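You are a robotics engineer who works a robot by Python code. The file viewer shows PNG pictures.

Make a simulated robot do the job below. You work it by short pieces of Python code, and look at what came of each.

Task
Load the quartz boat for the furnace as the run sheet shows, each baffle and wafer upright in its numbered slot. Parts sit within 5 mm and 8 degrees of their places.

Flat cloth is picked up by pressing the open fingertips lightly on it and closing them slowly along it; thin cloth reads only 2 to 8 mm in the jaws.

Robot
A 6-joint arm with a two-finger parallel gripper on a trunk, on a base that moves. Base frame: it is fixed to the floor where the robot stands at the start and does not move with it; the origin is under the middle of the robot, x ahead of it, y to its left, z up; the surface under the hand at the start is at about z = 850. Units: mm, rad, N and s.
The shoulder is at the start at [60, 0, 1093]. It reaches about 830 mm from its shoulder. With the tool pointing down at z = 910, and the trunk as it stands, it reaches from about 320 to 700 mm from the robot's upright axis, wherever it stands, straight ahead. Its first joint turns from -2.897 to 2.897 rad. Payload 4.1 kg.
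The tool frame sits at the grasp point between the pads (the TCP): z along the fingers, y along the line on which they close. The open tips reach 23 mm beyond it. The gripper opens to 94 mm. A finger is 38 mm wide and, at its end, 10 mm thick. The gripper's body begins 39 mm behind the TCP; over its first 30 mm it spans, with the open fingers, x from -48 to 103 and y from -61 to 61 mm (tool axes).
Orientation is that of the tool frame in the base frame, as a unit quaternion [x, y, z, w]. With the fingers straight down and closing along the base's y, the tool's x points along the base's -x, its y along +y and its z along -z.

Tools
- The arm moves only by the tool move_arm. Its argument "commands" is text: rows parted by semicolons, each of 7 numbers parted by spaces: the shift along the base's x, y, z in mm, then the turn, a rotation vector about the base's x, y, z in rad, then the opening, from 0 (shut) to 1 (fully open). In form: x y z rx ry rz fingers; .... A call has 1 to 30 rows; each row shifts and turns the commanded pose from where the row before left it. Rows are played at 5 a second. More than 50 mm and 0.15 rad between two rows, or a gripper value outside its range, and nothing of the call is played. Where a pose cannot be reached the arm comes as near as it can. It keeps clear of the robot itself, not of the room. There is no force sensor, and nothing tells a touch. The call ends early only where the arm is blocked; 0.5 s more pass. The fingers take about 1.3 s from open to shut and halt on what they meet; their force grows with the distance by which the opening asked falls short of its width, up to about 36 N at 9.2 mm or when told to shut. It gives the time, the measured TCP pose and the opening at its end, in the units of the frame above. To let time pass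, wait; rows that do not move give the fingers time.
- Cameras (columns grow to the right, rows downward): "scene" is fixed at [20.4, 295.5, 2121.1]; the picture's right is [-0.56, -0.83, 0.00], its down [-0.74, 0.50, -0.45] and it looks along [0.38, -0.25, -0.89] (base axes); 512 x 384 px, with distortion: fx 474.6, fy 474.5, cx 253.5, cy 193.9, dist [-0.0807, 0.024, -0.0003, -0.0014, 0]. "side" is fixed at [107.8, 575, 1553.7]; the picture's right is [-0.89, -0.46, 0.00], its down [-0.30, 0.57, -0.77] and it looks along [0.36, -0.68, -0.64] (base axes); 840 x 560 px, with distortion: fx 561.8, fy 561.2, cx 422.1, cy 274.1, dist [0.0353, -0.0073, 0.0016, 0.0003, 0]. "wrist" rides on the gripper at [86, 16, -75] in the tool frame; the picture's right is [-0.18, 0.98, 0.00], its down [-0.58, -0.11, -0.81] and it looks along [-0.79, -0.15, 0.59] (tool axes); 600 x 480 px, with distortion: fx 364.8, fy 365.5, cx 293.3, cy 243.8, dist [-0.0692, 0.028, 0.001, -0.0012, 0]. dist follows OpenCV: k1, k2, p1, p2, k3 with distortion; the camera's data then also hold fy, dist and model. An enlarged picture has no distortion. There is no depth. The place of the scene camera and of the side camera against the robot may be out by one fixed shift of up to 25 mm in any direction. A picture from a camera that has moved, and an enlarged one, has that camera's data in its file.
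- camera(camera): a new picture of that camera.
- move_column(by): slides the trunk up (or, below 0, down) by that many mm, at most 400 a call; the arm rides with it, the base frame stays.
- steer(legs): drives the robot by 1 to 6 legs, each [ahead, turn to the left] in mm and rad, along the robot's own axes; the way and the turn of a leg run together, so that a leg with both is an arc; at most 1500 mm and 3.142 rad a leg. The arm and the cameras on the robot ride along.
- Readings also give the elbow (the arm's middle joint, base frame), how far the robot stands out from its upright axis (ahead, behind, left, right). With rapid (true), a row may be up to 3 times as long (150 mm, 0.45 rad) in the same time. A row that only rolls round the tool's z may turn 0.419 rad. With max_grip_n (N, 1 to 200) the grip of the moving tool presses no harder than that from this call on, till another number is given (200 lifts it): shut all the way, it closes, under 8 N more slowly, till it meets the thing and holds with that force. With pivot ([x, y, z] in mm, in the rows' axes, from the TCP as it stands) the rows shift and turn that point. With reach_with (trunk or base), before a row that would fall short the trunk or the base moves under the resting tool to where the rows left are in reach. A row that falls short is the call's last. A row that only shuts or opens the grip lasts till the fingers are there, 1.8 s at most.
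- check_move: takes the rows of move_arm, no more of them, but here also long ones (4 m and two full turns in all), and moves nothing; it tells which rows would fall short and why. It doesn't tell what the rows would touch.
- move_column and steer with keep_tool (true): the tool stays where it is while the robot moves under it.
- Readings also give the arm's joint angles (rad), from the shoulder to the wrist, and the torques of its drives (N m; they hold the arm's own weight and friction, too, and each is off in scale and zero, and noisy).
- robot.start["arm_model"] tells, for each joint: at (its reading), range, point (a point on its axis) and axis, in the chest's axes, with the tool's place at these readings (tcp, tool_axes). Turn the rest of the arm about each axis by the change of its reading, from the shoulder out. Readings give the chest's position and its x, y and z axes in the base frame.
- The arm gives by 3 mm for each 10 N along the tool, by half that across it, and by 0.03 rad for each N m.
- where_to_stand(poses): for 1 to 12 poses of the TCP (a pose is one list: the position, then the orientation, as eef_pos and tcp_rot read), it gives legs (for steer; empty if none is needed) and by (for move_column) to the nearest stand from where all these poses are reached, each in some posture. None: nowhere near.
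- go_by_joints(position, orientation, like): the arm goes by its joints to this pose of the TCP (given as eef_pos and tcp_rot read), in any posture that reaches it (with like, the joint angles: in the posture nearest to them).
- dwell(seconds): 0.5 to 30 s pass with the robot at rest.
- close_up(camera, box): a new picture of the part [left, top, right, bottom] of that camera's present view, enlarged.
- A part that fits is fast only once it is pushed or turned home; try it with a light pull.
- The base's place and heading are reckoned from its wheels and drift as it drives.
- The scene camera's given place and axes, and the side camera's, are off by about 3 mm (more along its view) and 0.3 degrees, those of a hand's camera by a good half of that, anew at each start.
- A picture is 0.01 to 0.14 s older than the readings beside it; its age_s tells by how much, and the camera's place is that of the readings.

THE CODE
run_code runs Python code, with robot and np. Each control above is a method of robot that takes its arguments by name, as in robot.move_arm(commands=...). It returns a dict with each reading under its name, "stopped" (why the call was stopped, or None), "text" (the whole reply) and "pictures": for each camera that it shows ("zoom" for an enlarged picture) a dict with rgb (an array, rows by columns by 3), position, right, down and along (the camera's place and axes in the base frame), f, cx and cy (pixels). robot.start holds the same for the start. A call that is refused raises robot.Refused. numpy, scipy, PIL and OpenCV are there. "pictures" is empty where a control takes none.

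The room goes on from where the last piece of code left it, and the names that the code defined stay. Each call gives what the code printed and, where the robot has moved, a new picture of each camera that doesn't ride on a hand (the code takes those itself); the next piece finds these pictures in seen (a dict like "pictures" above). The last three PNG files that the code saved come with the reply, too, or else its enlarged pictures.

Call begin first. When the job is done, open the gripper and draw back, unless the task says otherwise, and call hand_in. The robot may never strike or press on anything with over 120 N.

Request:
begin()

```text
The code runs in /workdir/runs/start0.
time: 0.0
eef_pos: [322.3, -264.0, 1186.7]
tcp_rot: [-0.001, 1.0, 0.0, 0.0]
width: 93.9
joint angles: [0.789, -0.002, 0.0, 1.801, 0.0, 1.34, -0.789]
joint torques: [-0.31, -9.28, -0.2, -6.95, 0.15, 0.07, 0.02]
elbow: [82.9, -25.9, 1403.7]
trunk travel left (down, up): [-523.0, 67.0]
robot x, y, heading: [0.6, -3.6, 0.001]
stands out: [375.0, 255.0, 268.0, 325.0]
chest position: [0.5, -0.7, 1092.3]
chest axes: [[1.0, 0.0, 0.0], [0.0, 1.0, 0.0], [0.0, 0.0, 1.0]]
at 0 s; pictures: scene, side
```

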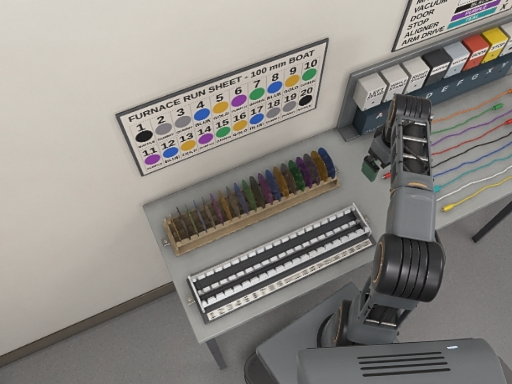

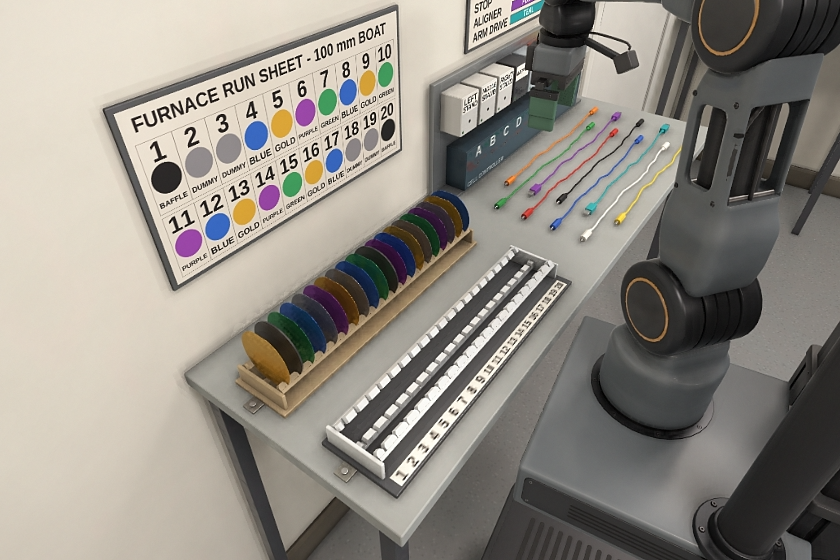

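```python
import numpy as np, cv2, time
from PIL import Image
print({k:v for k,v in robot.start.items() if k not in('pictures','text')})
print(robot.start['text'])
for k,p in robot.start['pictures'].items():
    print(k,{a:b for a,b in p.items() if a!='rgb'})
def save(p,name):
    Image.fromarray(p['rgb'] if isinstance(p,dict) else p).save(name)
r=robot.close_up(camera='side',box=[90,0,420,300]); save(r['pictures']['zoom'],'a.png')
print({a:b for a,b in r['pictures']['zoom'].items() if a!='rgb'}, r['pictures']['zoom']['rgb'].shape)
r=robot.close_up(camera='side',box=[220,170,500,420]); save(r['pictures']['zoom'],'b.png')
r=robot.close_up(camera='side',box=[310,230,590,510]); save(r['pictures']['zoom'],'c.png')
```

```text
{'stopped': None, 'time': 0.0, 'eef_pos': [322.3, -264.0, 1186.7], 'tcp_rot': [-0.001, 1.0, 0.0, 0.0], 'width': 93.9, 'joint angles': [0.789, -0.002, 0.0, 1.801, 0.0, 1.34, -0.789], 'joint torques': [-0.31, -9.28, -0.2, -6.95, 0.15, 0.07, 0.02], 'elbow': [82.9, -25.9, 1403.7], 'trunk travel left (down, up)': [-523.0, 67.0], 'robot x, y, heading': [0.6, -3.6, 0.001], 'stands out': [375.0, 255.0, 268.0, 325.0], 'chest position': [0.5, -0.7, 1092.3], 'chest axes': [[1.0, 0.0, 0.0], [0.0, 1.0, 0.0], [0.0, 0.0, 1.0]], 'arm_model': {'at': [0.78871, -0.00122, 0.0, 1.80188, 0.0007, 1.34041, -0.78941], 'range': [[-2.86234, 2.86234], [-1.46608, 2.05949], [0.0, 0.0], [0.03491, 2.56563], [-2.86234, 2.86234], [-2.00713, 2.00713], [-3.00197, 3.00197]], 'point': [[60.0, 0.0, -160.8], [60.0, 0.0, 0.1], [59.9, 0.1, 93.7], [85.3, -25.4, 312.3], [165.1, -105.8, 323.0], [322.2, -264.0, 270.8], [322.3, -264.0, 200.8]], 'axis': [[0.0, 0.0, -1.0], [0.7095, 0.7047, 0.0], [0.0, 0.0, 0.0], [0.7095, 0.7047, 0.0], [0.6862, -0.6908, -0.2279], [0.7096, 0.7046, 0.0007], [0.0009, 0.0002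, -1.0]], 'slides': [False, False, False, False, False, False, False], 'tcp': [322.4, -264.0, 93.8], 'tool_axes': [[-1.0, -0.0005, -0.0009], [-0.0005, 1.0, 0.0002], [0.0009, 0.0002, -1.0]]}}
time: 0.0
eef_pos: [322.3, -264.0, 1186.7]
tcp_rot: [-0.001, 1.0, 0.0, 0.0]
width: 93.9
joint angles: [0.789, -0.002, 0.0, 1.801, 0.0, 1.34, -0.789]
joint torques: [-0.31, -9.28, -0.2, -6.95, 0.15, 0.07, 0.02]
elbow: [82.9, -25.9, 1403.7]
trunk travel left (down, up): [-523.0, 67.0]
robot x, y, heading: [0.6, -3.6, 0.001]
stands out: [375.0, 255.0, 268.0, 325.0]
chest position: [0.5, -0.7, 1092.3]
chest axes: [[1.0, 0.0, 0.0], [0.0, 1.0, 0.0], [0.0, 0.0, 1.0]]
scene {'position': array([  20.4,  295.5, 2121.1]), 'right': array([-0.558 , -0.8299,  0.    ]), 'down': array([-0.74  ,  0.4976, -0.4525]), 'along': array([ 0.3755, -0.2525, -0.8918]), 'f': 474.6, 'cx': 253.5, 'cy': 193.9, 'fy': 474.5, 'dist': array([-0.0807,  0.024 , -0.0003, -0.0014,  0.    ]), 'model': 'radial', 'age_s': 0.035}
wrist {'position': array([ 235.2, -245.8, 1261.6]), 'right': array([1.835e-01, 9.830e-01, 3.000e-04]), 'down': array([ 0.5801, -0.1085,  0.8073]), 'along': array([ 0.7936, -0.1479, -0.5901]), 'f': 364.8, 'cx': 293.3, 'cy': 243.8, 'fy': 365.5, 'dist': array([-0.0692,  0.028 ,  0.001 , -0.0012,  0.    ]), 'model': 'radial', 'age_s': 0.048}
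side {'position': array([ 107.8,  575. , 1553.7]), 'right': array([-0.8854, -0.4648,  0.    ]), 'down': array([-0.2989,  0.5694, -0.7658]), 'along': array([ 0.356 , -0.678 , -0.6431]), 'f': 561.8, 'cx': 422.1, 'cy': 274.1, 'fy': 561.2, 'dist': array([ 0.0353, -0.0073,  0.0016,  0.0003,  0.    ]), 'model': 'radial', 'age_s': 0.05}
{'position': array([ 107.8,  575. , 1553.7]), 'right': array([-0.8854, -0.4648,  0.    ]), 'down': array([-0.2989,  0.5694, -0.7658]), 'along': array([ 0.356 , -0.678 , -0.6431]), 'f': 1061.0, 'cx': 732.1, 'cy': 515.2, 'age_s': 0.05} (564, 840, 3)
at 0 s; pictures: a.png, b.png, c.png
```

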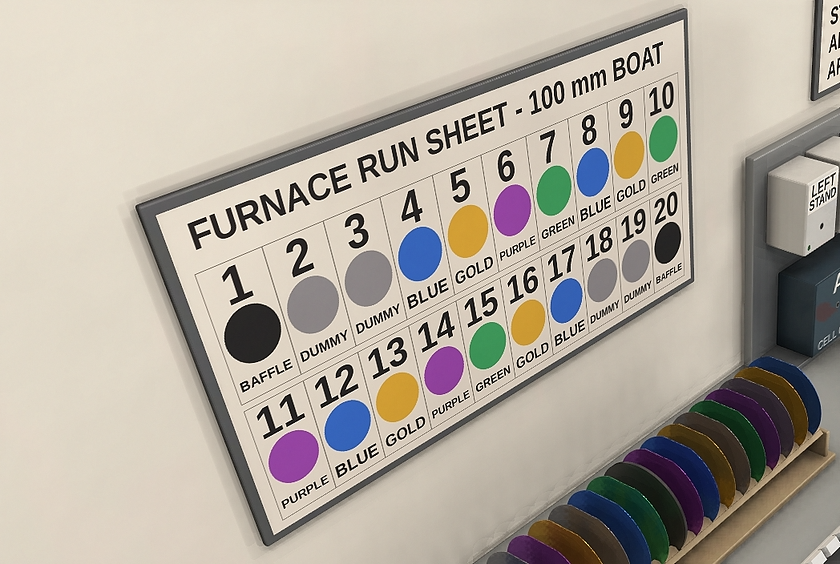

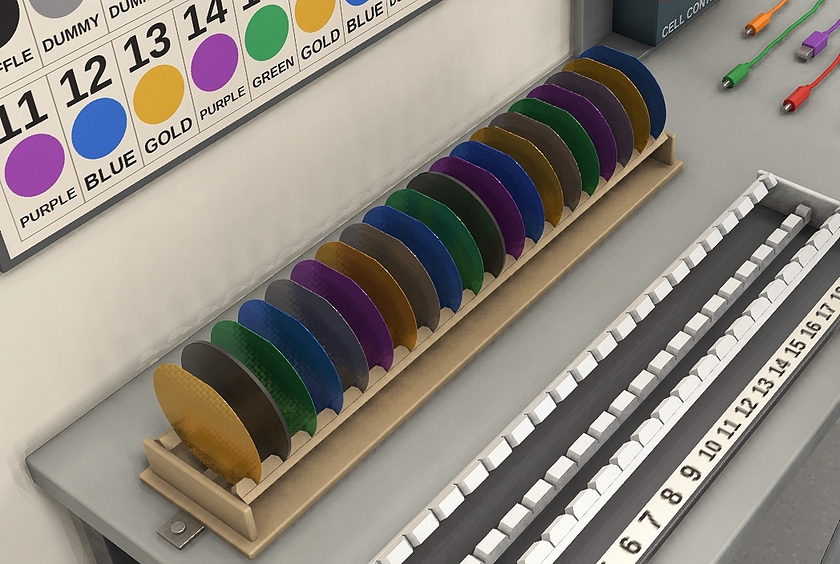

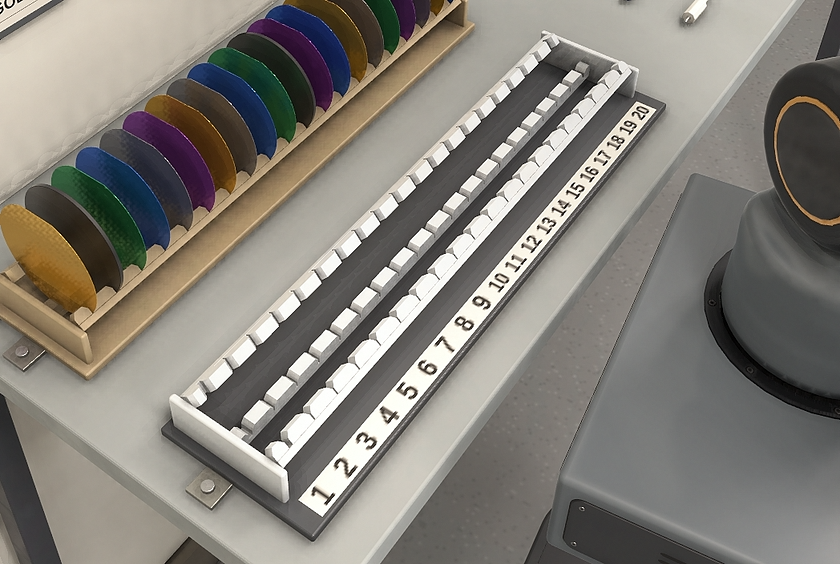

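```python
from scipy.spatial.transform import Rotation as Rot
def ray(p,u,v):
    f=p['f']; fy=p.get('fy',f)
    if 'dist' in p:
        K=np.array([[f,0,p['cx']],[0,fy,p['cy']],[0,0,1.]])
        x,y=cv2.undistortPoints(np.array([[[u,v]]],float),K,np.array(p['dist'],float)).ravel()
    else: x,y=(u-p['cx'])/f,(v-p['cy'])/fy
    d=np.array(p['along'])+x*np.array(p['right'])+y*np.array(p['down'])
    return np.array(p['position'],float),d/np.linalg.norm(d)
def onz(p,u,v,z):
    o,d=ray(p,u,v); return o+d*(z-o[2])/d[2]
def onplane(p,u,v,ax,val):
    o,d=ray(p,u,v); return o+d*(val-o[ax])/d[ax]
def proj(p,X):
    X=np.atleast_2d(np.array(X,float))-np.array(p['position'])
    x=X@np.array(p['right']);y=X@np.array(p['down']);z=X@np.array(p['along'])
    x=x/z;y=y/z
    if 'dist' in p:
        k1,k2,p1,p2,k3=p['dist'];r2=x*x+y*y;s=1+k1*r2+k2*r2*r2+k3*r2**3
        x,y=x*s+2*p1*x*y+p2*(r2+2*x*x),y*s+p1*(r2+2*y*y)+2*p2*x*y
    return np.stack([p['f']*x+p['cx'],p.get('fy',p['f'])*y+p['cy']],1)
def tri(obs):
    A=np.zeros((3,3));b=np.zeros(3)
    rs=[ray(*o) for o in obs]
    for o,d in rs:
        M=np.eye(3)-np.outer(d,d);A+=M;b+=M@o
    X=np.linalg.solve(A,b)
    return X,[np.linalg.norm(np.cross(X-o,d)) for o,d in rs]
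S0=robot.start['pictures']
z1=robot.close_up(camera='scene',box=[140,130,390,335])['pictures']['zoom']; save(z1,'a.png')
z2=robot.close_up(camera='side',box=[220,310,420,510])['pictures']['zoom']; save(z2,'b.png')
z3=robot.close_up(camera='side',box=[400,170,590,320])['pictures']['zoom']; save(z3,'c.png')
for uv in [(322,443),(397,498),(572,283),(188,373),(403,545)]:
    print(uv,onz(S0['side'],*uv,850))
```

```text
(322, 443) [449.49495607 231.99405271 850.        ]
(397, 498) [313.72584925 253.91866132 850.        ]
(572, 283) [ 232.09323889 -276.51326723  850.        ]
(188, 373) [714.8670688  225.15686551 850.        ]
(403, 545) [277.27802885 302.91274827 850.        ]
at 0 s; pictures: a.png, b.png, c.png
```

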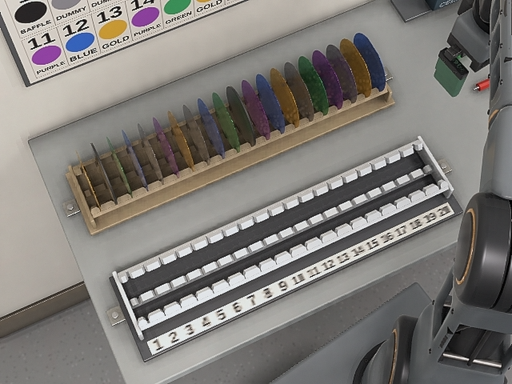

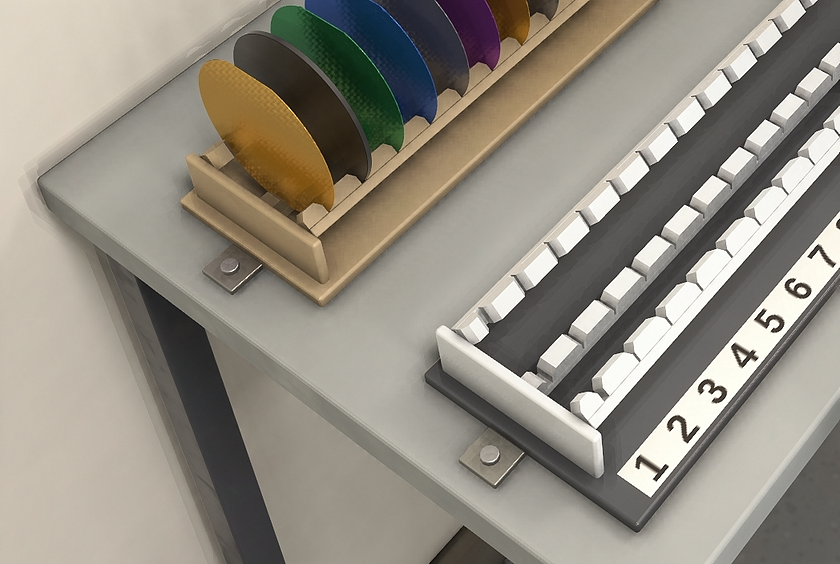

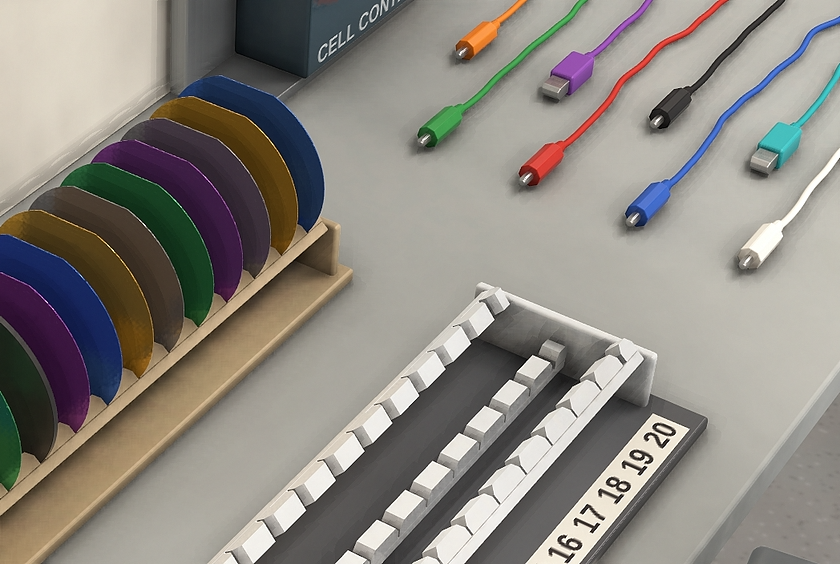

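```python
pts={'boat base near-left':[(z1,143,361),(z2,638,528)],
'boat base far-left':[(z1,109,281),(z2,425,375)],
'boat base near-right':[(z1,463,211),(z3,707,418)],
'boat bolt':[(z1,115,315),(z2,489,454)],
'rack bolt':[(z1,70,207),(z2,229,265)],
'rack near-left':[(z1,92,234),(z2,323,301)],
'rack near-right':[(z1,395,101),(z3,352,270)],
'blue top':[(z1,359,33),(z3,232,76)],
'table corner':[(z1,28,139),(z2,38,177)],
}
for k,o in pts.items():
    X,e=tri(o);print(k,X.round(1),np.round(e,1))
w=robot.camera(camera='wrist')['pictures']['wrist'];save(w,'a.png')
```

```text
boat base near-left [306.6 259.6 865.4] [3.1 3.1]
boat base far-left [432.5 242.7 874.9] [5.4 5.4]
boat base near-right [ 227.9 -262.8  864.7] [3.9 3.9]
boat bolt [386.  259.9 865.9] [4.3 4.3]
rack bolt [565.8 233.6 869.9] [4. 4.]
rack near-left [511.  226.7 865.4] [3.8 3.8]
rack near-right [ 435.1 -296.2  863. ] [3.7 3.7]
blue top [ 508.1 -268.3  984.2] [6.3 6.3]
table corner [707.1 232.2 861.3] [3.1 3.1]
at 0 s; pictures: a.png
```

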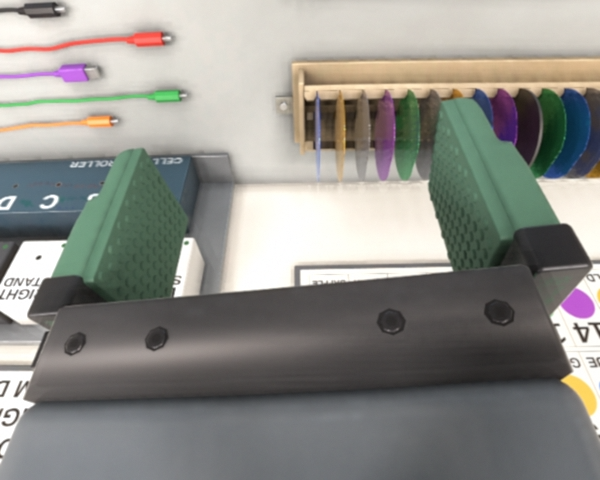

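```python
D0=np.diag([-1.,1,-1])
def Rtool(yaw,pitch=0,roll=0):
    # pitch>0: fingers point back toward the robot (camera looks more down)
    return Rot.from_euler('z',yaw).as_matrix()@Rot.from_euler('y',pitch).as_matrix()@Rot.from_euler('x',roll).as_matrix()@D0
ST={'r':robot.start,'g':1.0}
def pose(r=None):
    r=r or ST['r']; return np.array(r['eef_pos'],float),Rot.from_quat(r['tcp_rot']).as_matrix()
def rows_between(p0,R0,p1,R1,g,step=45,astep=0.13):
    d=np.array(p1,float)-p0; rv=Rot.from_matrix(R1@R0.T).as_rotvec()
    n=max(1,int(np.ceil(max(np.linalg.norm(d)/step,np.linalg.norm(rv)/astep))))
    return [list(d/n)+list(rv/n)+[g] for _ in range(n)]
def fmt(rows): return '; '.join(' '.join('%.5f'%x for x in r) for r in rows)
YAW=np.radians(-8.4)
p0,R0=pose()
for name,P in dict(b1=(385,225,970),bm=(347,-20,970),b20=(312,-250,970),r1=(560,200,970),r20=(492,-270,970),bm_hi=(347,-20,1100),r1hi=(560,200,1100)).items():
    rr=rows_between(p0,R0,P,Rtool(YAW),1,step=1e4,astep=10)
    print(name,robot.check_move(commands=fmt(rr))['text'])
```

```text
b1 every row is in reach
bm every row is in reach
b20 every row is in reach
r1 every row is in reach
r20 every row is in reach
bm_hi every row is in reach
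r1hi every row is in reach
at 0 s; pictures: scene, side
```

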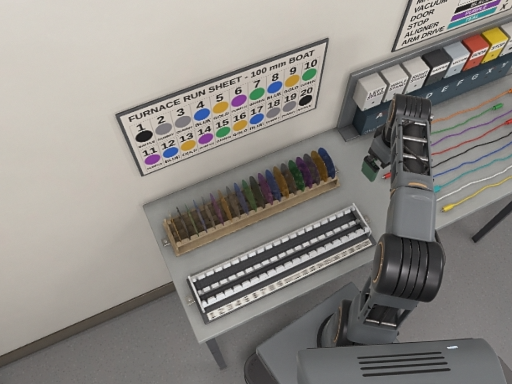

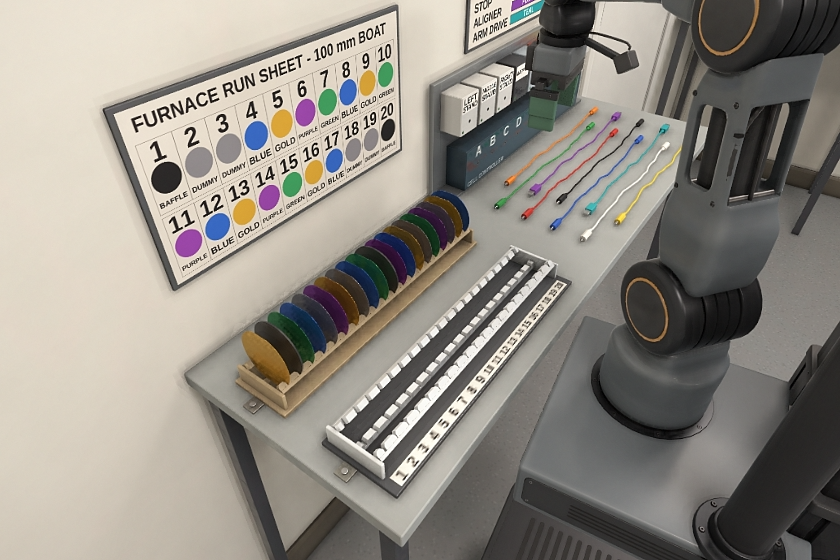

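```python
LOG=[]
def play(rows,**kw):
    r=None
    for i in range(0,len(rows),30):
        r=robot.move_arm(commands=fmt(rows[i:i+30]),**kw); ST['r']=r
        if r['stopped']: print('STOPPED',r['stopped']); break
    return r
def goto(P,R,g=None,step=45,verbose=True,**kw):
    if g is None: g=ST['g']
    ST['g']=g
    p0,R0=pose()
    r=play(rows_between(p0,R0,P,R,g,step),**kw)
    p,Rm=pose()
    if verbose: print('at',p,'err',(p-np.array(P)).round(1),'rot err',Rot.from_matrix(Rm@R.T).as_rotvec().round(4),'w',r['width'],'t',r['time'])
    return r
def wrist():
    r=robot.camera(camera='wrist'); p=r['pictures']['wrist']; p['tcp']=pose(); return p
r=goto((410,-240,1080),Rtool(YAW))
print(r['text'])
print(r['pictures'].keys())
w=wrist();save(w,'a.png');print({a:b for a,b in w.items() if a!='rgb'})
```

```text
at [ 411.5 -239.7 1078.4] err [ 1.5  0.3 -1.6] rot err [ 0.0041  0.0017 -0.0036] w 93.9 t 1.3
time: 1.3
eef_pos: [411.5, -239.7, 1078.4]
tcp_rot: [0.075, 0.997, 0.002, -0.001]
width: 93.9
joint angles: [0.6, 0.255, 0.0, 1.819, 0.003, 1.072, -0.452]
joint torques: [-0.18, -12.9, -0.19, -6.24, 0.23, -0.04, -0.03]
elbow: [152.1, -62.1, 1385.9]
joints allow a turn about the tool's z of: [3.316, -2.443]
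trunk travel left (down, up): [-523.0, 67.0]
robot x, y, heading: [0.6, -3.6, 0.001]
stands out: [465.0, 255.0, 268.0, 303.0]
chest position: [0.1, -0.7, 1092.3]
chest axes: [[1.0, 0.0, 0.0004], [0.0, 1.0, 0.0], [-0.0004, 0.0, 1.0]]
dict_keys([])
{'position': array([ 327.3, -210.6, 1152.8]), 'right': array([0.3279, 0.9447, 0.0041]), 'down': array([ 0.5598, -0.1978,  0.8047]), 'along': array([ 0.761 , -0.2615, -0.5937]), 'f': 364.8, 'cx': 293.3, 'cy': 243.8, 'fy': 365.5, 'dist': array([-0.0692,  0.028 ,  0.001 , -0.0012,  0.    ]), 'model': 'radial', 'age_s': 0.053, 'tcp': (array([ 411.5, -239.7, 1078.4]), array([[-0.98874394,  0.14960801, -0.00169461],
       [ 0.14960001,  0.98873793,  0.00413949],
       [ 0.00229483,  0.00383939, -0.99999   ]]))}
at 1 s; pictures: scene, side, a.png
```

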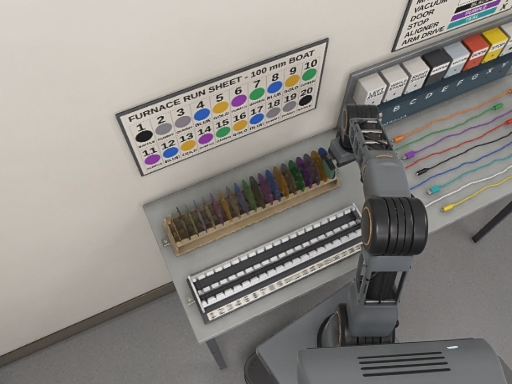

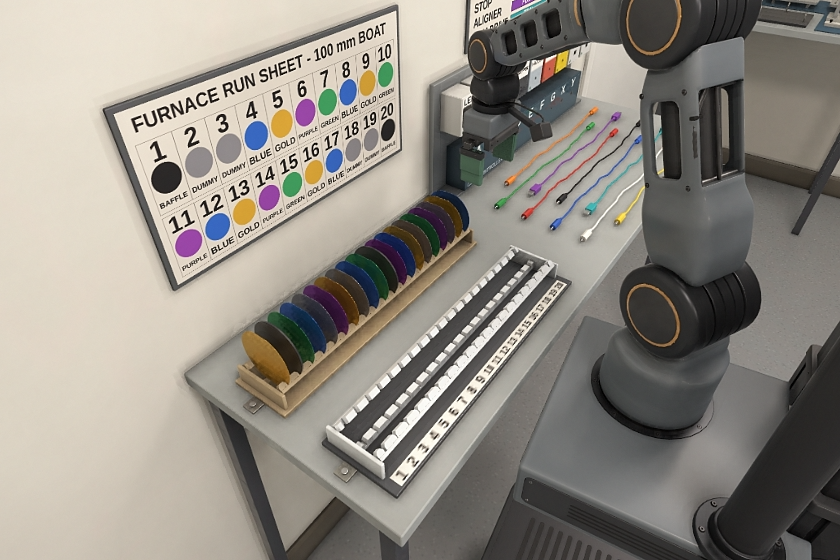

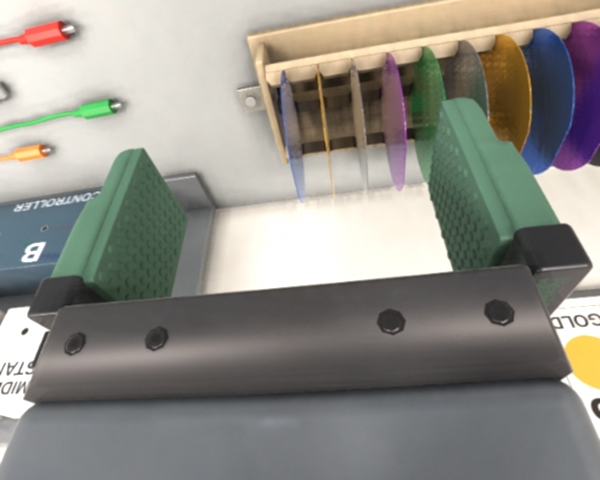

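```python
ax=np.array([np.sin(-YAW),np.cos(YAW),0]); nx=np.array([np.cos(YAW),np.sin(YAW),0])
SV={}
def boatc(y): return np.array([347+ (y+20)*np.tan(-YAW),y,0])
def rackc(y): return np.array([526+ (y+35)*np.tan(-YAW),y,0])
for name,y in [('b20',-230),('bm',-10),('b1',190)]:
    P=boatc(y)+nx*(-10)+[0,0,1030]
    goto(P,Rtool(YAW,np.radians(30)))
    SV[name]=wrist()
save(SV['b20'],'a.png');save(SV['bm'],'b.png');save(SV['b1'],'c.png')
```

```text
at [ 304.  -227.6 1030.8] err [-2.1  0.9  0.8] rot err [-0.0051 -0.0041  0.0049] w 93.9 t 2.8
at [ 336.3  -11.1 1028. ] err [-2.3 -2.6 -2. ] rot err [-0.0007 -0.0025 -0.0024] w 93.9 t 4.3
at [ 371.2  192.2 1032.6] err [3.1 0.7 2.6] rot err [-0.0016  0.0059  0.0001] w 93.9 t 5.7
at 6 s; pictures: scene, side, a.png, b.png, c.png
```

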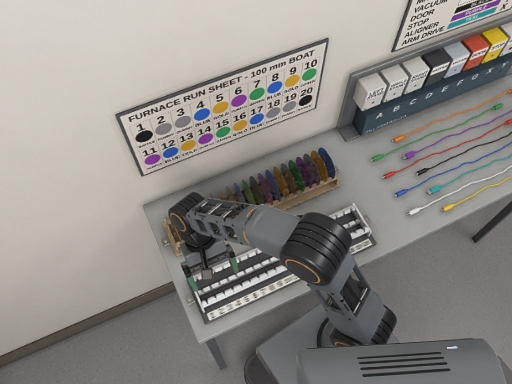

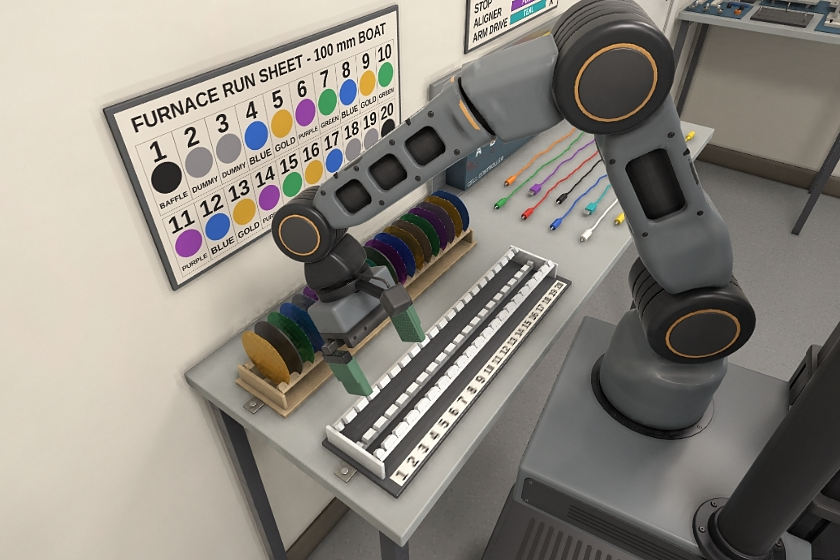

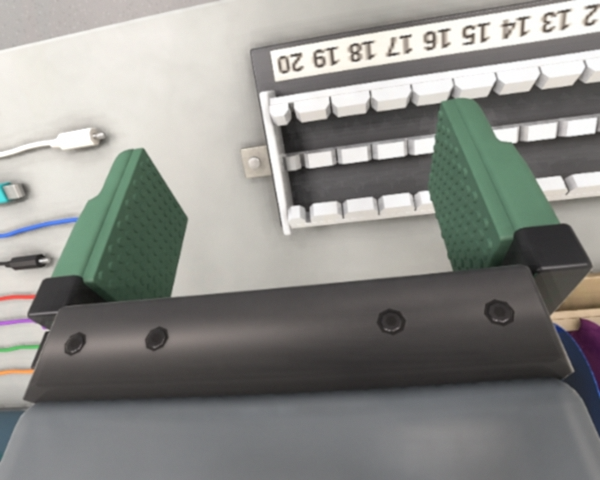

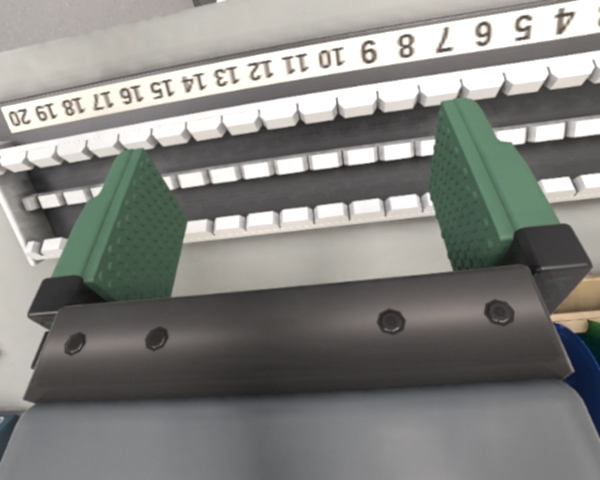

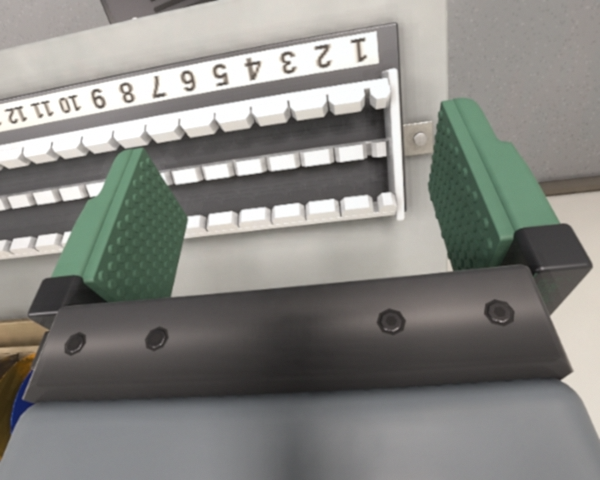

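```python
def zoom(box,cam='wrist'):
    p=robot.close_up(camera=cam,box=list(box))['pictures']['zoom']; p['tcp']=pose(); return p
SV['b1z']=zoom([200,20,450,220]); save(SV['b1z'],'a.png')
SV['b1zz']=zoom([310,60,430,156]); save(SV['b1zz'],'b.png')
print(pose()[0])
for i in range(2):
    r=play([[0,0,0,0,0,0,1]]); print(r['eef_pos'],r['tcp_rot'],r['time'])
for d in ([0,2,0],[0,-2,0],[0,0.5,0],[0,0.5,0],[0,-1,0],[0,0,10],[0,0,-10]):
    r=play([d+[0,0,0,1]]); print(d,r['eef_pos'],r['tcp_rot'],r['time'])
```

```text
[ 371.2  192.2 1032.6]
[371.3, 192.7, 1032.2] [0.07, 0.962, 0.019, -0.261] 6.0
[371.3, 192.7, 1032.2] [0.07, 0.962, 0.019, -0.261] 6.3
[0, 2, 0] [371.2, 195.1, 1031.5] [0.07, 0.962, 0.019, -0.261] 6.8
[0, -2, 0] [370.9, 192.4, 1031.2] [0.07, 0.962, 0.019, -0.261] 7.3
[0, 0.5, 0] [370.2, 195.1, 1032.1] [0.07, 0.962, 0.019, -0.261] 7.9
[0, 0.5, 0] [370.3, 195.0, 1032.2] [0.07, 0.962, 0.019, -0.261] 8.1
[0, -1, 0] [369.6, 193.1, 1033.1] [0.07, 0.962, 0.019, -0.261] 8.7
[0, 0, 10] [369.7, 192.1, 1041.9] [0.07, 0.962, 0.019, -0.261] 9.3
[0, 0, -10] [372.7, 193.3, 1031.4] [0.07, 0.962, 0.019, -0.262] 9.8
at 10 s; pictures: scene, side, a.png, b.png
```

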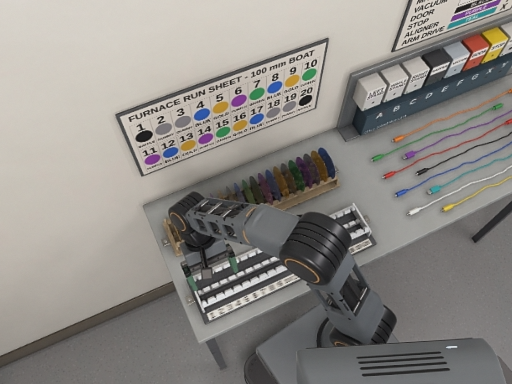

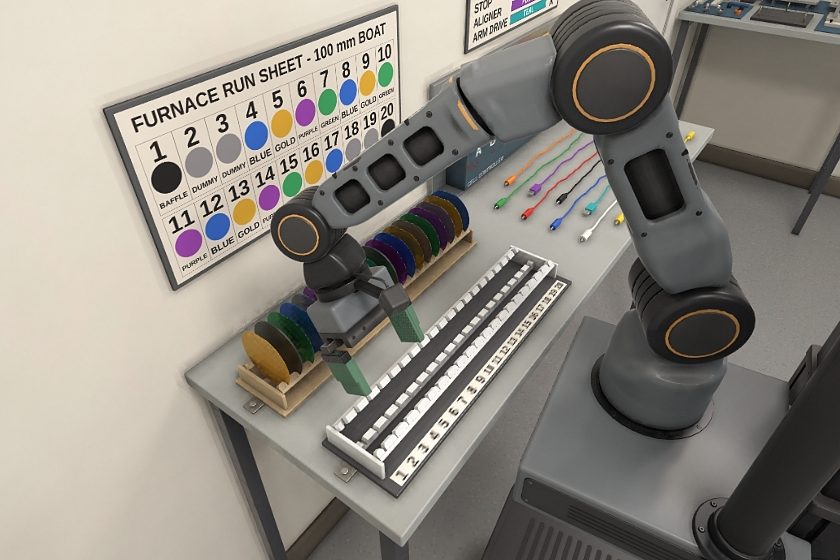

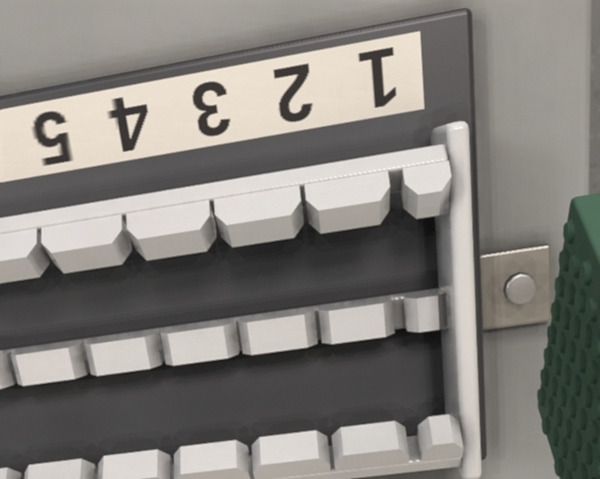

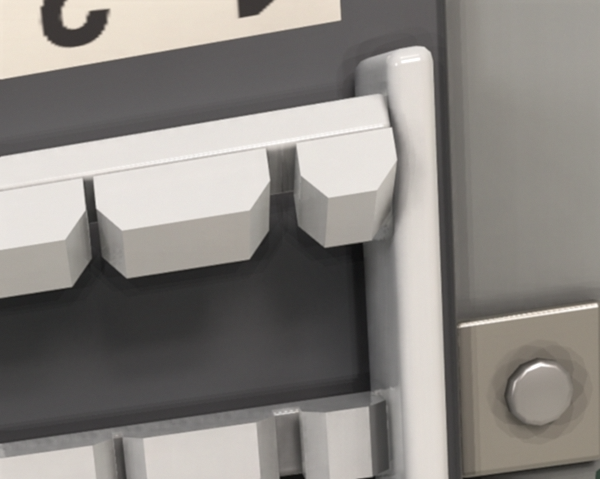

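```python
CMD={'p':np.array([371.0,192.9,1032.6]),'R':Rot.from_rotvec([0.0017,0.0049,0.0011]).as_matrix()@Rtool(YAW,np.radians(30))}
def play(rows,**kw):
    r=None
    for i in range(0,len(rows),30):
        rr=rows[i:i+30]
        r=robot.move_arm(commands=fmt(rr),**kw); ST['r']=r
        for q in rr:
            CMD['p']=CMD['p']+np.array(q[:3]); CMD['R']=Rot.from_rotvec(q[3:6]).as_matrix()@CMD['R']
        p,Rm=pose()
        LOG.append(dict(cp=CMD['p'].copy(),cR=CMD['R'].copy(),p=p,R=Rm,q=r['joint angles'],tq=r['joint torques'],w=r['width'],t=r['time'],chest=r['chest position']))
        if r['stopped']: print('STOPPED',r['stopped'],r['text']); raise RuntimeError('stopped')
    return r
def report(tag=''):
    p,Rm=pose(); r=ST['r']
    print(tag,'at',p,'err',(p-CMD['p']).round(1),'rot',(Rot.from_matrix(Rm@CMD['R'].T).as_rotvec()*1e3).round(0),'w',r['width'],'t',r['time'],'chz',r['chest position'][2])
def goto(P,R=None,g=None,step=45,verbose=True,settle=0,**kw):
    if g is None: g=ST['g']
    if R is None: R=CMD['R']
    ST['g']=g
    r=play(rows_between(CMD['p'],CMD['R'],P,R,g,step)+[[0,0,0,0,0,0,g]]*settle,**kw)
    if verbose: report()
    return r
def tag(p):
    p['tcp']=pose(); p['cmd']=(CMD['p'].copy(),CMD['R'].copy()); p['q']=ST['r']['joint angles']; return p
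def wrist(): return tag(robot.camera(camera='wrist')['pictures']['wrist'])
def zoom(box,cam='wrist'): return tag(robot.close_up(camera=cam,box=list(box))['pictures']['zoom'])
BV=[]
def bview(y,dx,z,pitch,yaw=0):
    goto(boatc(y)+nx*dx+[0,0,z],Rtool(YAW+np.radians(yaw),np.radians(pitch)),settle=2)
    BV.append((wrist(),zoom([150,0,450,240])))
for y in (210,110,10,-90,-190,-260): bview(y,-10,1000,30)
for y in (-260,-140,-20,100,210): bview(y,0,1010,0)
save(BV[0][1],'a.png');save(BV[5][1],'b.png');save(BV[10][1],'c.png')
```

```text
at [370.  212.  998.4] err [-1.1  0.5 -1.6] rot [-1. -4. -2.] w 93.9 t 10.6 chz 1092.3
 at [353.9 114.3 999.2] err [-2.4  2.8 -0.8] rot [ 2. -3. -1.] w 93.9 t 11.7 chz 1092.3
 at [ 340.8   10.6 1000.2] err [-0.7 -0.9  0.2] rot [-0. -3. -0.] w 93.9 t 12.9 chz 1092.3
 at [326.5 -86.9 999.2] err [-0.3  1.6 -0.8] rot [-0. -3. -0.] w 93.9 t 14.0 chz 1092.3
 at [ 311.8 -187.4  999.2] err [-0.2  1.1 -0.8] rot [ 2. -3. -1.] w 93.9 t 15.0 chz 1092.3
 at [ 301.9 -256.9  998.4] err [ 0.2  1.6 -1.6] rot [ 2. -3. -1.] w 93.9 t 16.0 chz 1092.3
 at [ 310.4 -259.7 1010. ] err [-1.2  0.3  0. ] rot [-6. -2. -2.] w 93.9 t 17.4 chz 1092.3
 at [ 327.5 -139.1 1008.5] err [-1.8  0.9 -1.5] rot [-0. -6. -2.] w 93.9 t 18.5 chz 1092.3
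 at [ 344.   -19.3 1011. ] err [-3.   0.7  1. ] rot [-0. -6. -2.] w 93.9 t 19.6 chz 1092.3
 at [ 366.1  100.8 1010.5] err [1.4 0.8 0.5] rot [-0. -6. -2.] w 93.9 t 20.7 chz 1092.3
 at [ 379.9  210.6 1009.4] err [-1.1  0.6 -0.6] rot [-0. -6. -2.] w 93.9 t 21.8 chz 1092.3
at 22 s; pictures: scene, side, a.png, b.png, c.png
```

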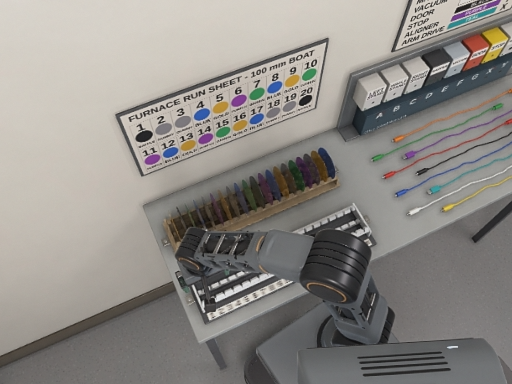

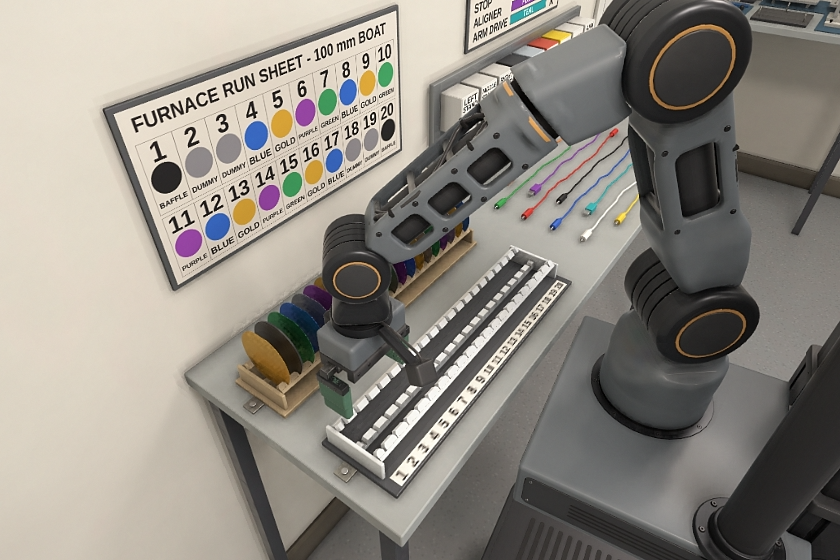

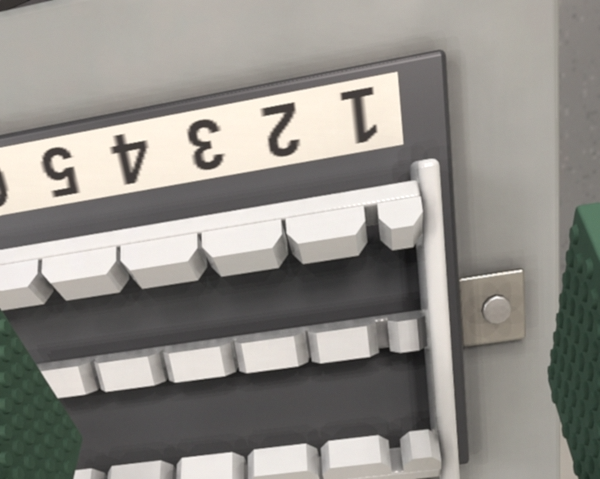

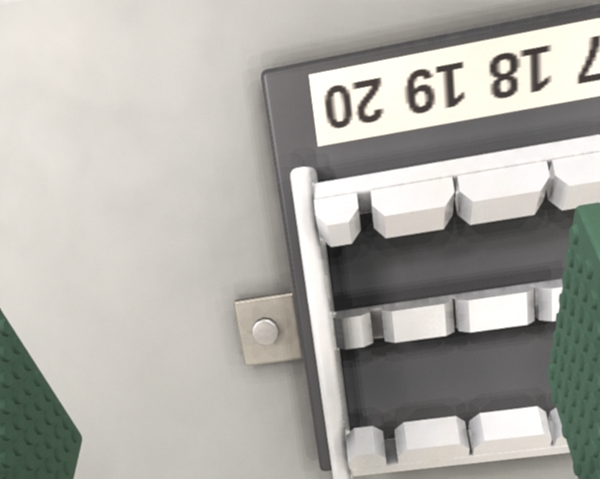

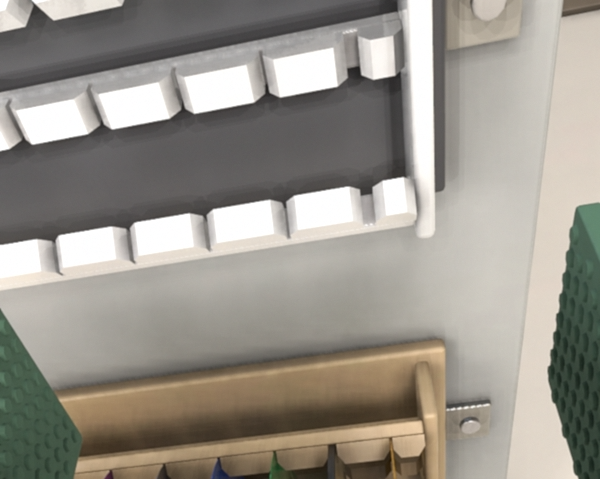

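```python
RV=[]
def rview(y,dx,z,pitch,yaw=0):
    goto(rackc(y)+nx*dx+[0,0,z],Rtool(YAW+np.radians(yaw),np.radians(pitch)),settle=2)
    RV.append((wrist(),zoom([150,0,450,240])))
goto(CMD['p']+[0,0,40])
for y in (190,90,-10,-110,-200,-260): rview(y,-70,1035,10)
for y in (-260,-140,-20,100,190): rview(y,-15,1025,0)
save(RV[0][1],'a.png');save(RV[5][1],'b.png');save(RV[10][1],'c.png')
```

```text
at [ 380.5  209.4 1049.7] err [-0.5 -0.6 -0.3] rot [ 2. -6. -2.] w 93.9 t 22.5 chz 1092.2
 at [ 489.4  197.9 1030.8] err [-0.6 -2.3 -4.2] rot [ 1.  2. -2.] w 93.9 t 23.6 chz 1092.3
 at [ 477.5   99.7 1035.5] err [ 2.3 -0.5  0.5] rot [ 3. -2. -2.] w 93.9 t 24.8 chz 1092.3
 at [ 4.5810e+02 -2.0000e-01  1.0343e+03] err [-2.3 -0.4 -0.7] rot [ 3. -2. -2.] w 93.9 t 26.0 chz 1092.3
 at [ 444.5  -98.8 1035.2] err [-1.2  1.   0.2] rot [ 3. -2. -2.] w 93.9 t 27.1 chz 1092.3
 at [ 431.9 -188.5 1034.8] err [-0.5  1.3 -0.2] rot [ 3. -2. -2.] w 93.9 t 28.1 chz 1092.3
 at [ 423.9 -248.5 1034.2] err [ 0.4  1.3 -0.8] rot [ 3. -2. -2.] w 93.9 t 29.1 chz 1092.3
 at [ 477.2 -257.1 1025.2] err [-0.7  0.7  0.2] rot [-4.  2. -2.] w 93.9 t 29.9 chz 1092.3
 at [ 496.  -136.3 1023.5] err [ 0.3  1.5 -1.5] rot [-0. -2. -2.] w 93.9 t 31.1 chz 1092.3
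 at [ 513.5  -15.2 1026.3] err [0.1 2.6 1.3] rot [-0. -2. -2.] w 93.9 t 32.2 chz 1092.3
 at [ 530.8  103.  1026.1] err [-0.3  0.8  1.1] rot [-0. -2. -2.] w 93.9 t 33.2 chz 1092.3
 at [ 544.6  193.2 1025.1] err [0.2 1.  0.1] rot [ 2. -2. -2.] w 93.9 t 34.6 chz 1092.3
at 35 s; pictures: scene, side, a.png, b.png, c.png
```

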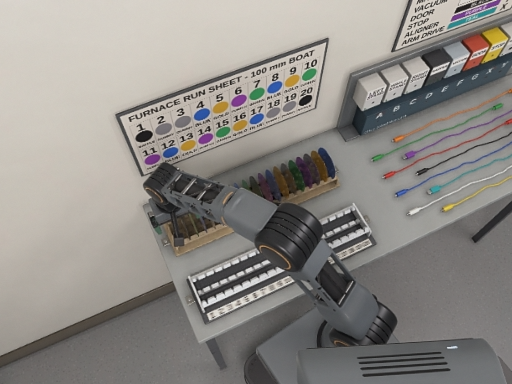

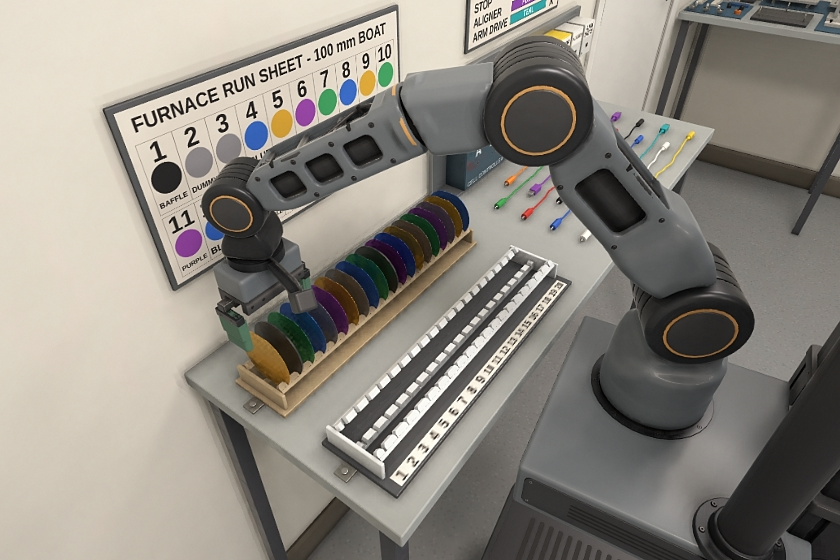

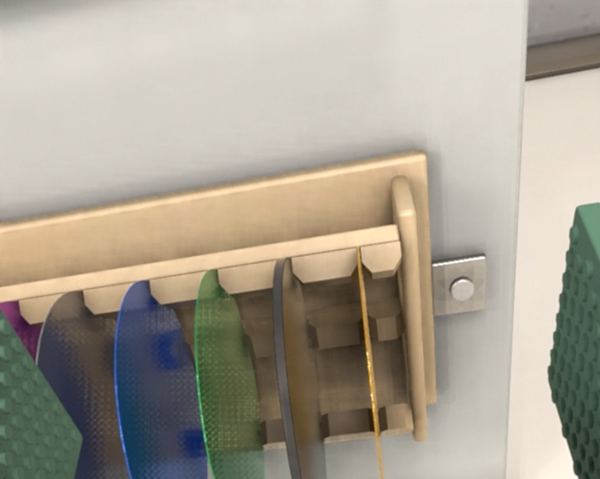

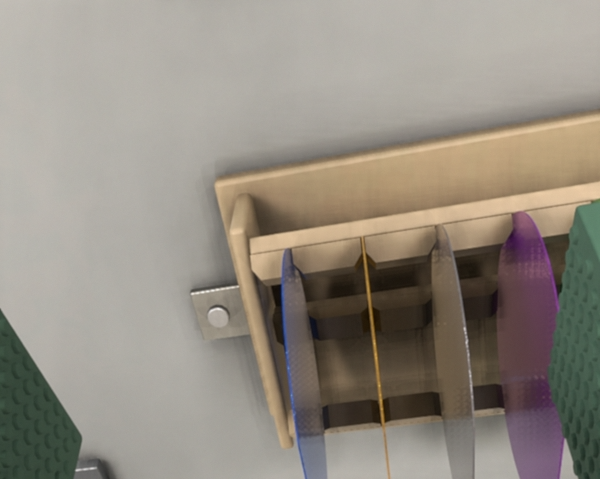

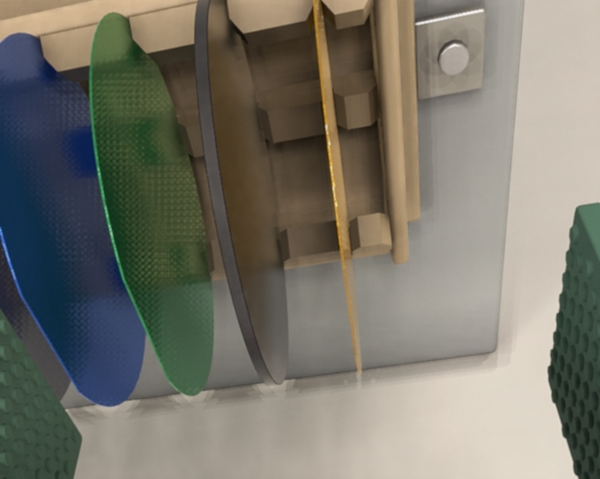

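```python
def camR(p): 
    M=np.stack([p['right'],p['down'],p['along']],1); u,s,vt=np.linalg.svd(M); return u@vt
Xs=[];Rs=[]
for w,z in BV+RV:
    p,Rm=w['tcp']; Xs.append(Rm.T@(w['position']-p)); Rs.append(Rm.T@camR(w))
Xs=np.array(Xs);print(Xs.mean(0),Xs.std(0))
HE_t=Xs.mean(0);HE_R=Rot.from_matrix(Rs).mean().as_matrix();print(HE_R)
print({a:b for a,b in BV[0][1].items() if a!='rgb'});print({a:b for a,b in BV[0][0].items() if a!='rgb'})
for w,z in BV+RV:
    cp,cR=w['cmd']
    print((w['position']-(cp+cR@HE_t)).round(1),(Rot.from_matrix(camR(w)@(cR@HE_R).T).as_rotvec()*1e3).round(1))
big=lambda p,s=2: cv2.resize(p['rgb'],None,fx=s,fy=s,interpolation=cv2.INTER_CUBIC)
save(big(BV[0][1]),'a.png');save(big(BV[1][1]),'b.png');save(big(BV[10][1]),'c.png')
```

```text
[ 87.14825796  17.01393676 -74.94155463] [0.97796419 0.80113016 0.99017151]
[[-1.84409043e-01 -5.81191071e-01 -7.92597151e-01]
 [ 9.82849563e-01 -1.08879376e-01 -1.48835541e-01]
 [ 2.04404371e-04 -8.06450383e-01  5.91301732e-01]]
{'position': array([ 332.5,  234.5, 1106.2]), 'right': array([ 0.3035,  0.9484, -0.0924]), 'down': array([ 0.8794, -0.2414,  0.4102]), 'along': array([ 0.3667, -0.2058, -0.9073]), 'f': 701.2, 'cx': 285.5, 'cy': 486.0, 'age_s': 0.049, 'tcp': (array([370. , 212. , 998.4]), array([[-8.58613303e-01,  1.48488020e-01, -4.90647026e-01],
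       [ 1.29039352e-01,  9.88914179e-01,  7.34683024e-02],
       [ 4.96116964e-01, -2.31912569e-04, -8.68255668e-01]])), 'cmd': (array([ 371.07072177,  211.46083029, 1000.        ]), array([[-8.56734972e-01,  1.46083029e-01, -4.94636166e-01],
       [ 1.26511614e-01,  9.89272333e-01,  7.30415143e-02],
       [ 5.00000000e-01,  5.94751728e-18, -8.66025404e-01]])), 'q': [-0.464, 0.464, 0.0, 1.857, 0.304, 1.272, 0.457]}
{'position': array([ 332.5,  234.5, 1106.2]), 'right': array([ 0.3035,  0.9484, -0.0924]), 'down': array([ 0.8794, -0.2414,  0.4102]), 'along': array([ 0.3667, -0.2058, -0.9073]), 'f': 364.8, 'cx': 293.3, 'cy': 243.8, 'fy': 365.5, 'dist': array([-0.0692,  0.028 ,  0.001 , -0.0012,  0.    ]), 'model': 'radial', 'age_s': 0.049, 'tcp': (array([370. , 212. , 998.4]), array([[-8.58613303e-01,  1.48488020e-01, -4.90647026e-01],
       [ 1.29039352e-01,  9.88914179e-01,  7.34683024e-02],
       [ 4.96116964e-01, -2.31912569e-04, -8.68255668e-01]])), 'cmd': (array([ 371.07072177,  211.46083029, 1000.        ]), array([[-8.56734972e-01,  1.46083029e-01, -4.94636166e-01],
       [ 1.26511614e-01,  9.89272333e-01,  7.30415143e-02],
       [ 5.00000000e-01,  5.94751728e-18, -8.66025404e-01]])), 'q': [-0.464, 0.464, 0.0, 1.857, 0.304, 1.272, 0.457]}
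[-3.5  0.7 -2.3] [-0.8 -2.5 -1.9]
[-1.8  1.9 -1.4] [ 1.4 -2.6 -2.4]
[ 0.2 -0.8 -1.4] [-0.8 -3.7 -3.4]
[-0.2  1.7 -0.7] [-0.7 -3.  -3.1]
[-1.6  0.9 -0.8] [ 1.  -2.7 -3. ]
[-0.5  1.8 -2.2] [ 1.1 -3.3 -2.5]
[-0.2  0.2 -1.8] [-5.8 -1.6 -1.5]
[-2.8 -0.8 -1.9] [-1.1 -5.3 -0. ]
[-1.5  0.2 -0.5] [-0.4 -3.1 -1.1]
[-0.5  0.5  0.6] [ 0.1 -5.8 -0.1]
[-0.7  0.3 -1.2] [-0.4 -4.9 -0.8]
[-0.4 -1.2 -1.5] [ 1.8  0.9 -1.2]
[ 2.2 -0.7  0.8] [ 1.2 -1.7 -0. ]
[-2.  -0.2 -1.2] [ 1.9 -3.2 -2.2]
[-2.3  2.3 -0.5] [ 2.2 -1.7 -2.6]
[-1.3  1.7 -0. ] [ 0.7 -0.6 -1.5]
[0.6 1.2 1.2] [ 2.6 -1.3 -0.6]
[-1.   1.9 -0.1] [-2.4  2.  -0.6]
[ 1.1  0.3 -0.4] [ 0.3 -2.6 -1.4]
[0.6 2.3 1.4] [-0.7 -2.6 -2.3]
[-1.3  3.   2. ] [ 2.1 -3.6 -1.6]
[-0.3  1.3 -0.8] [ 1.3 -3.4 -1. ]
at 35 s; pictures: a.png, b.png, c.png
```

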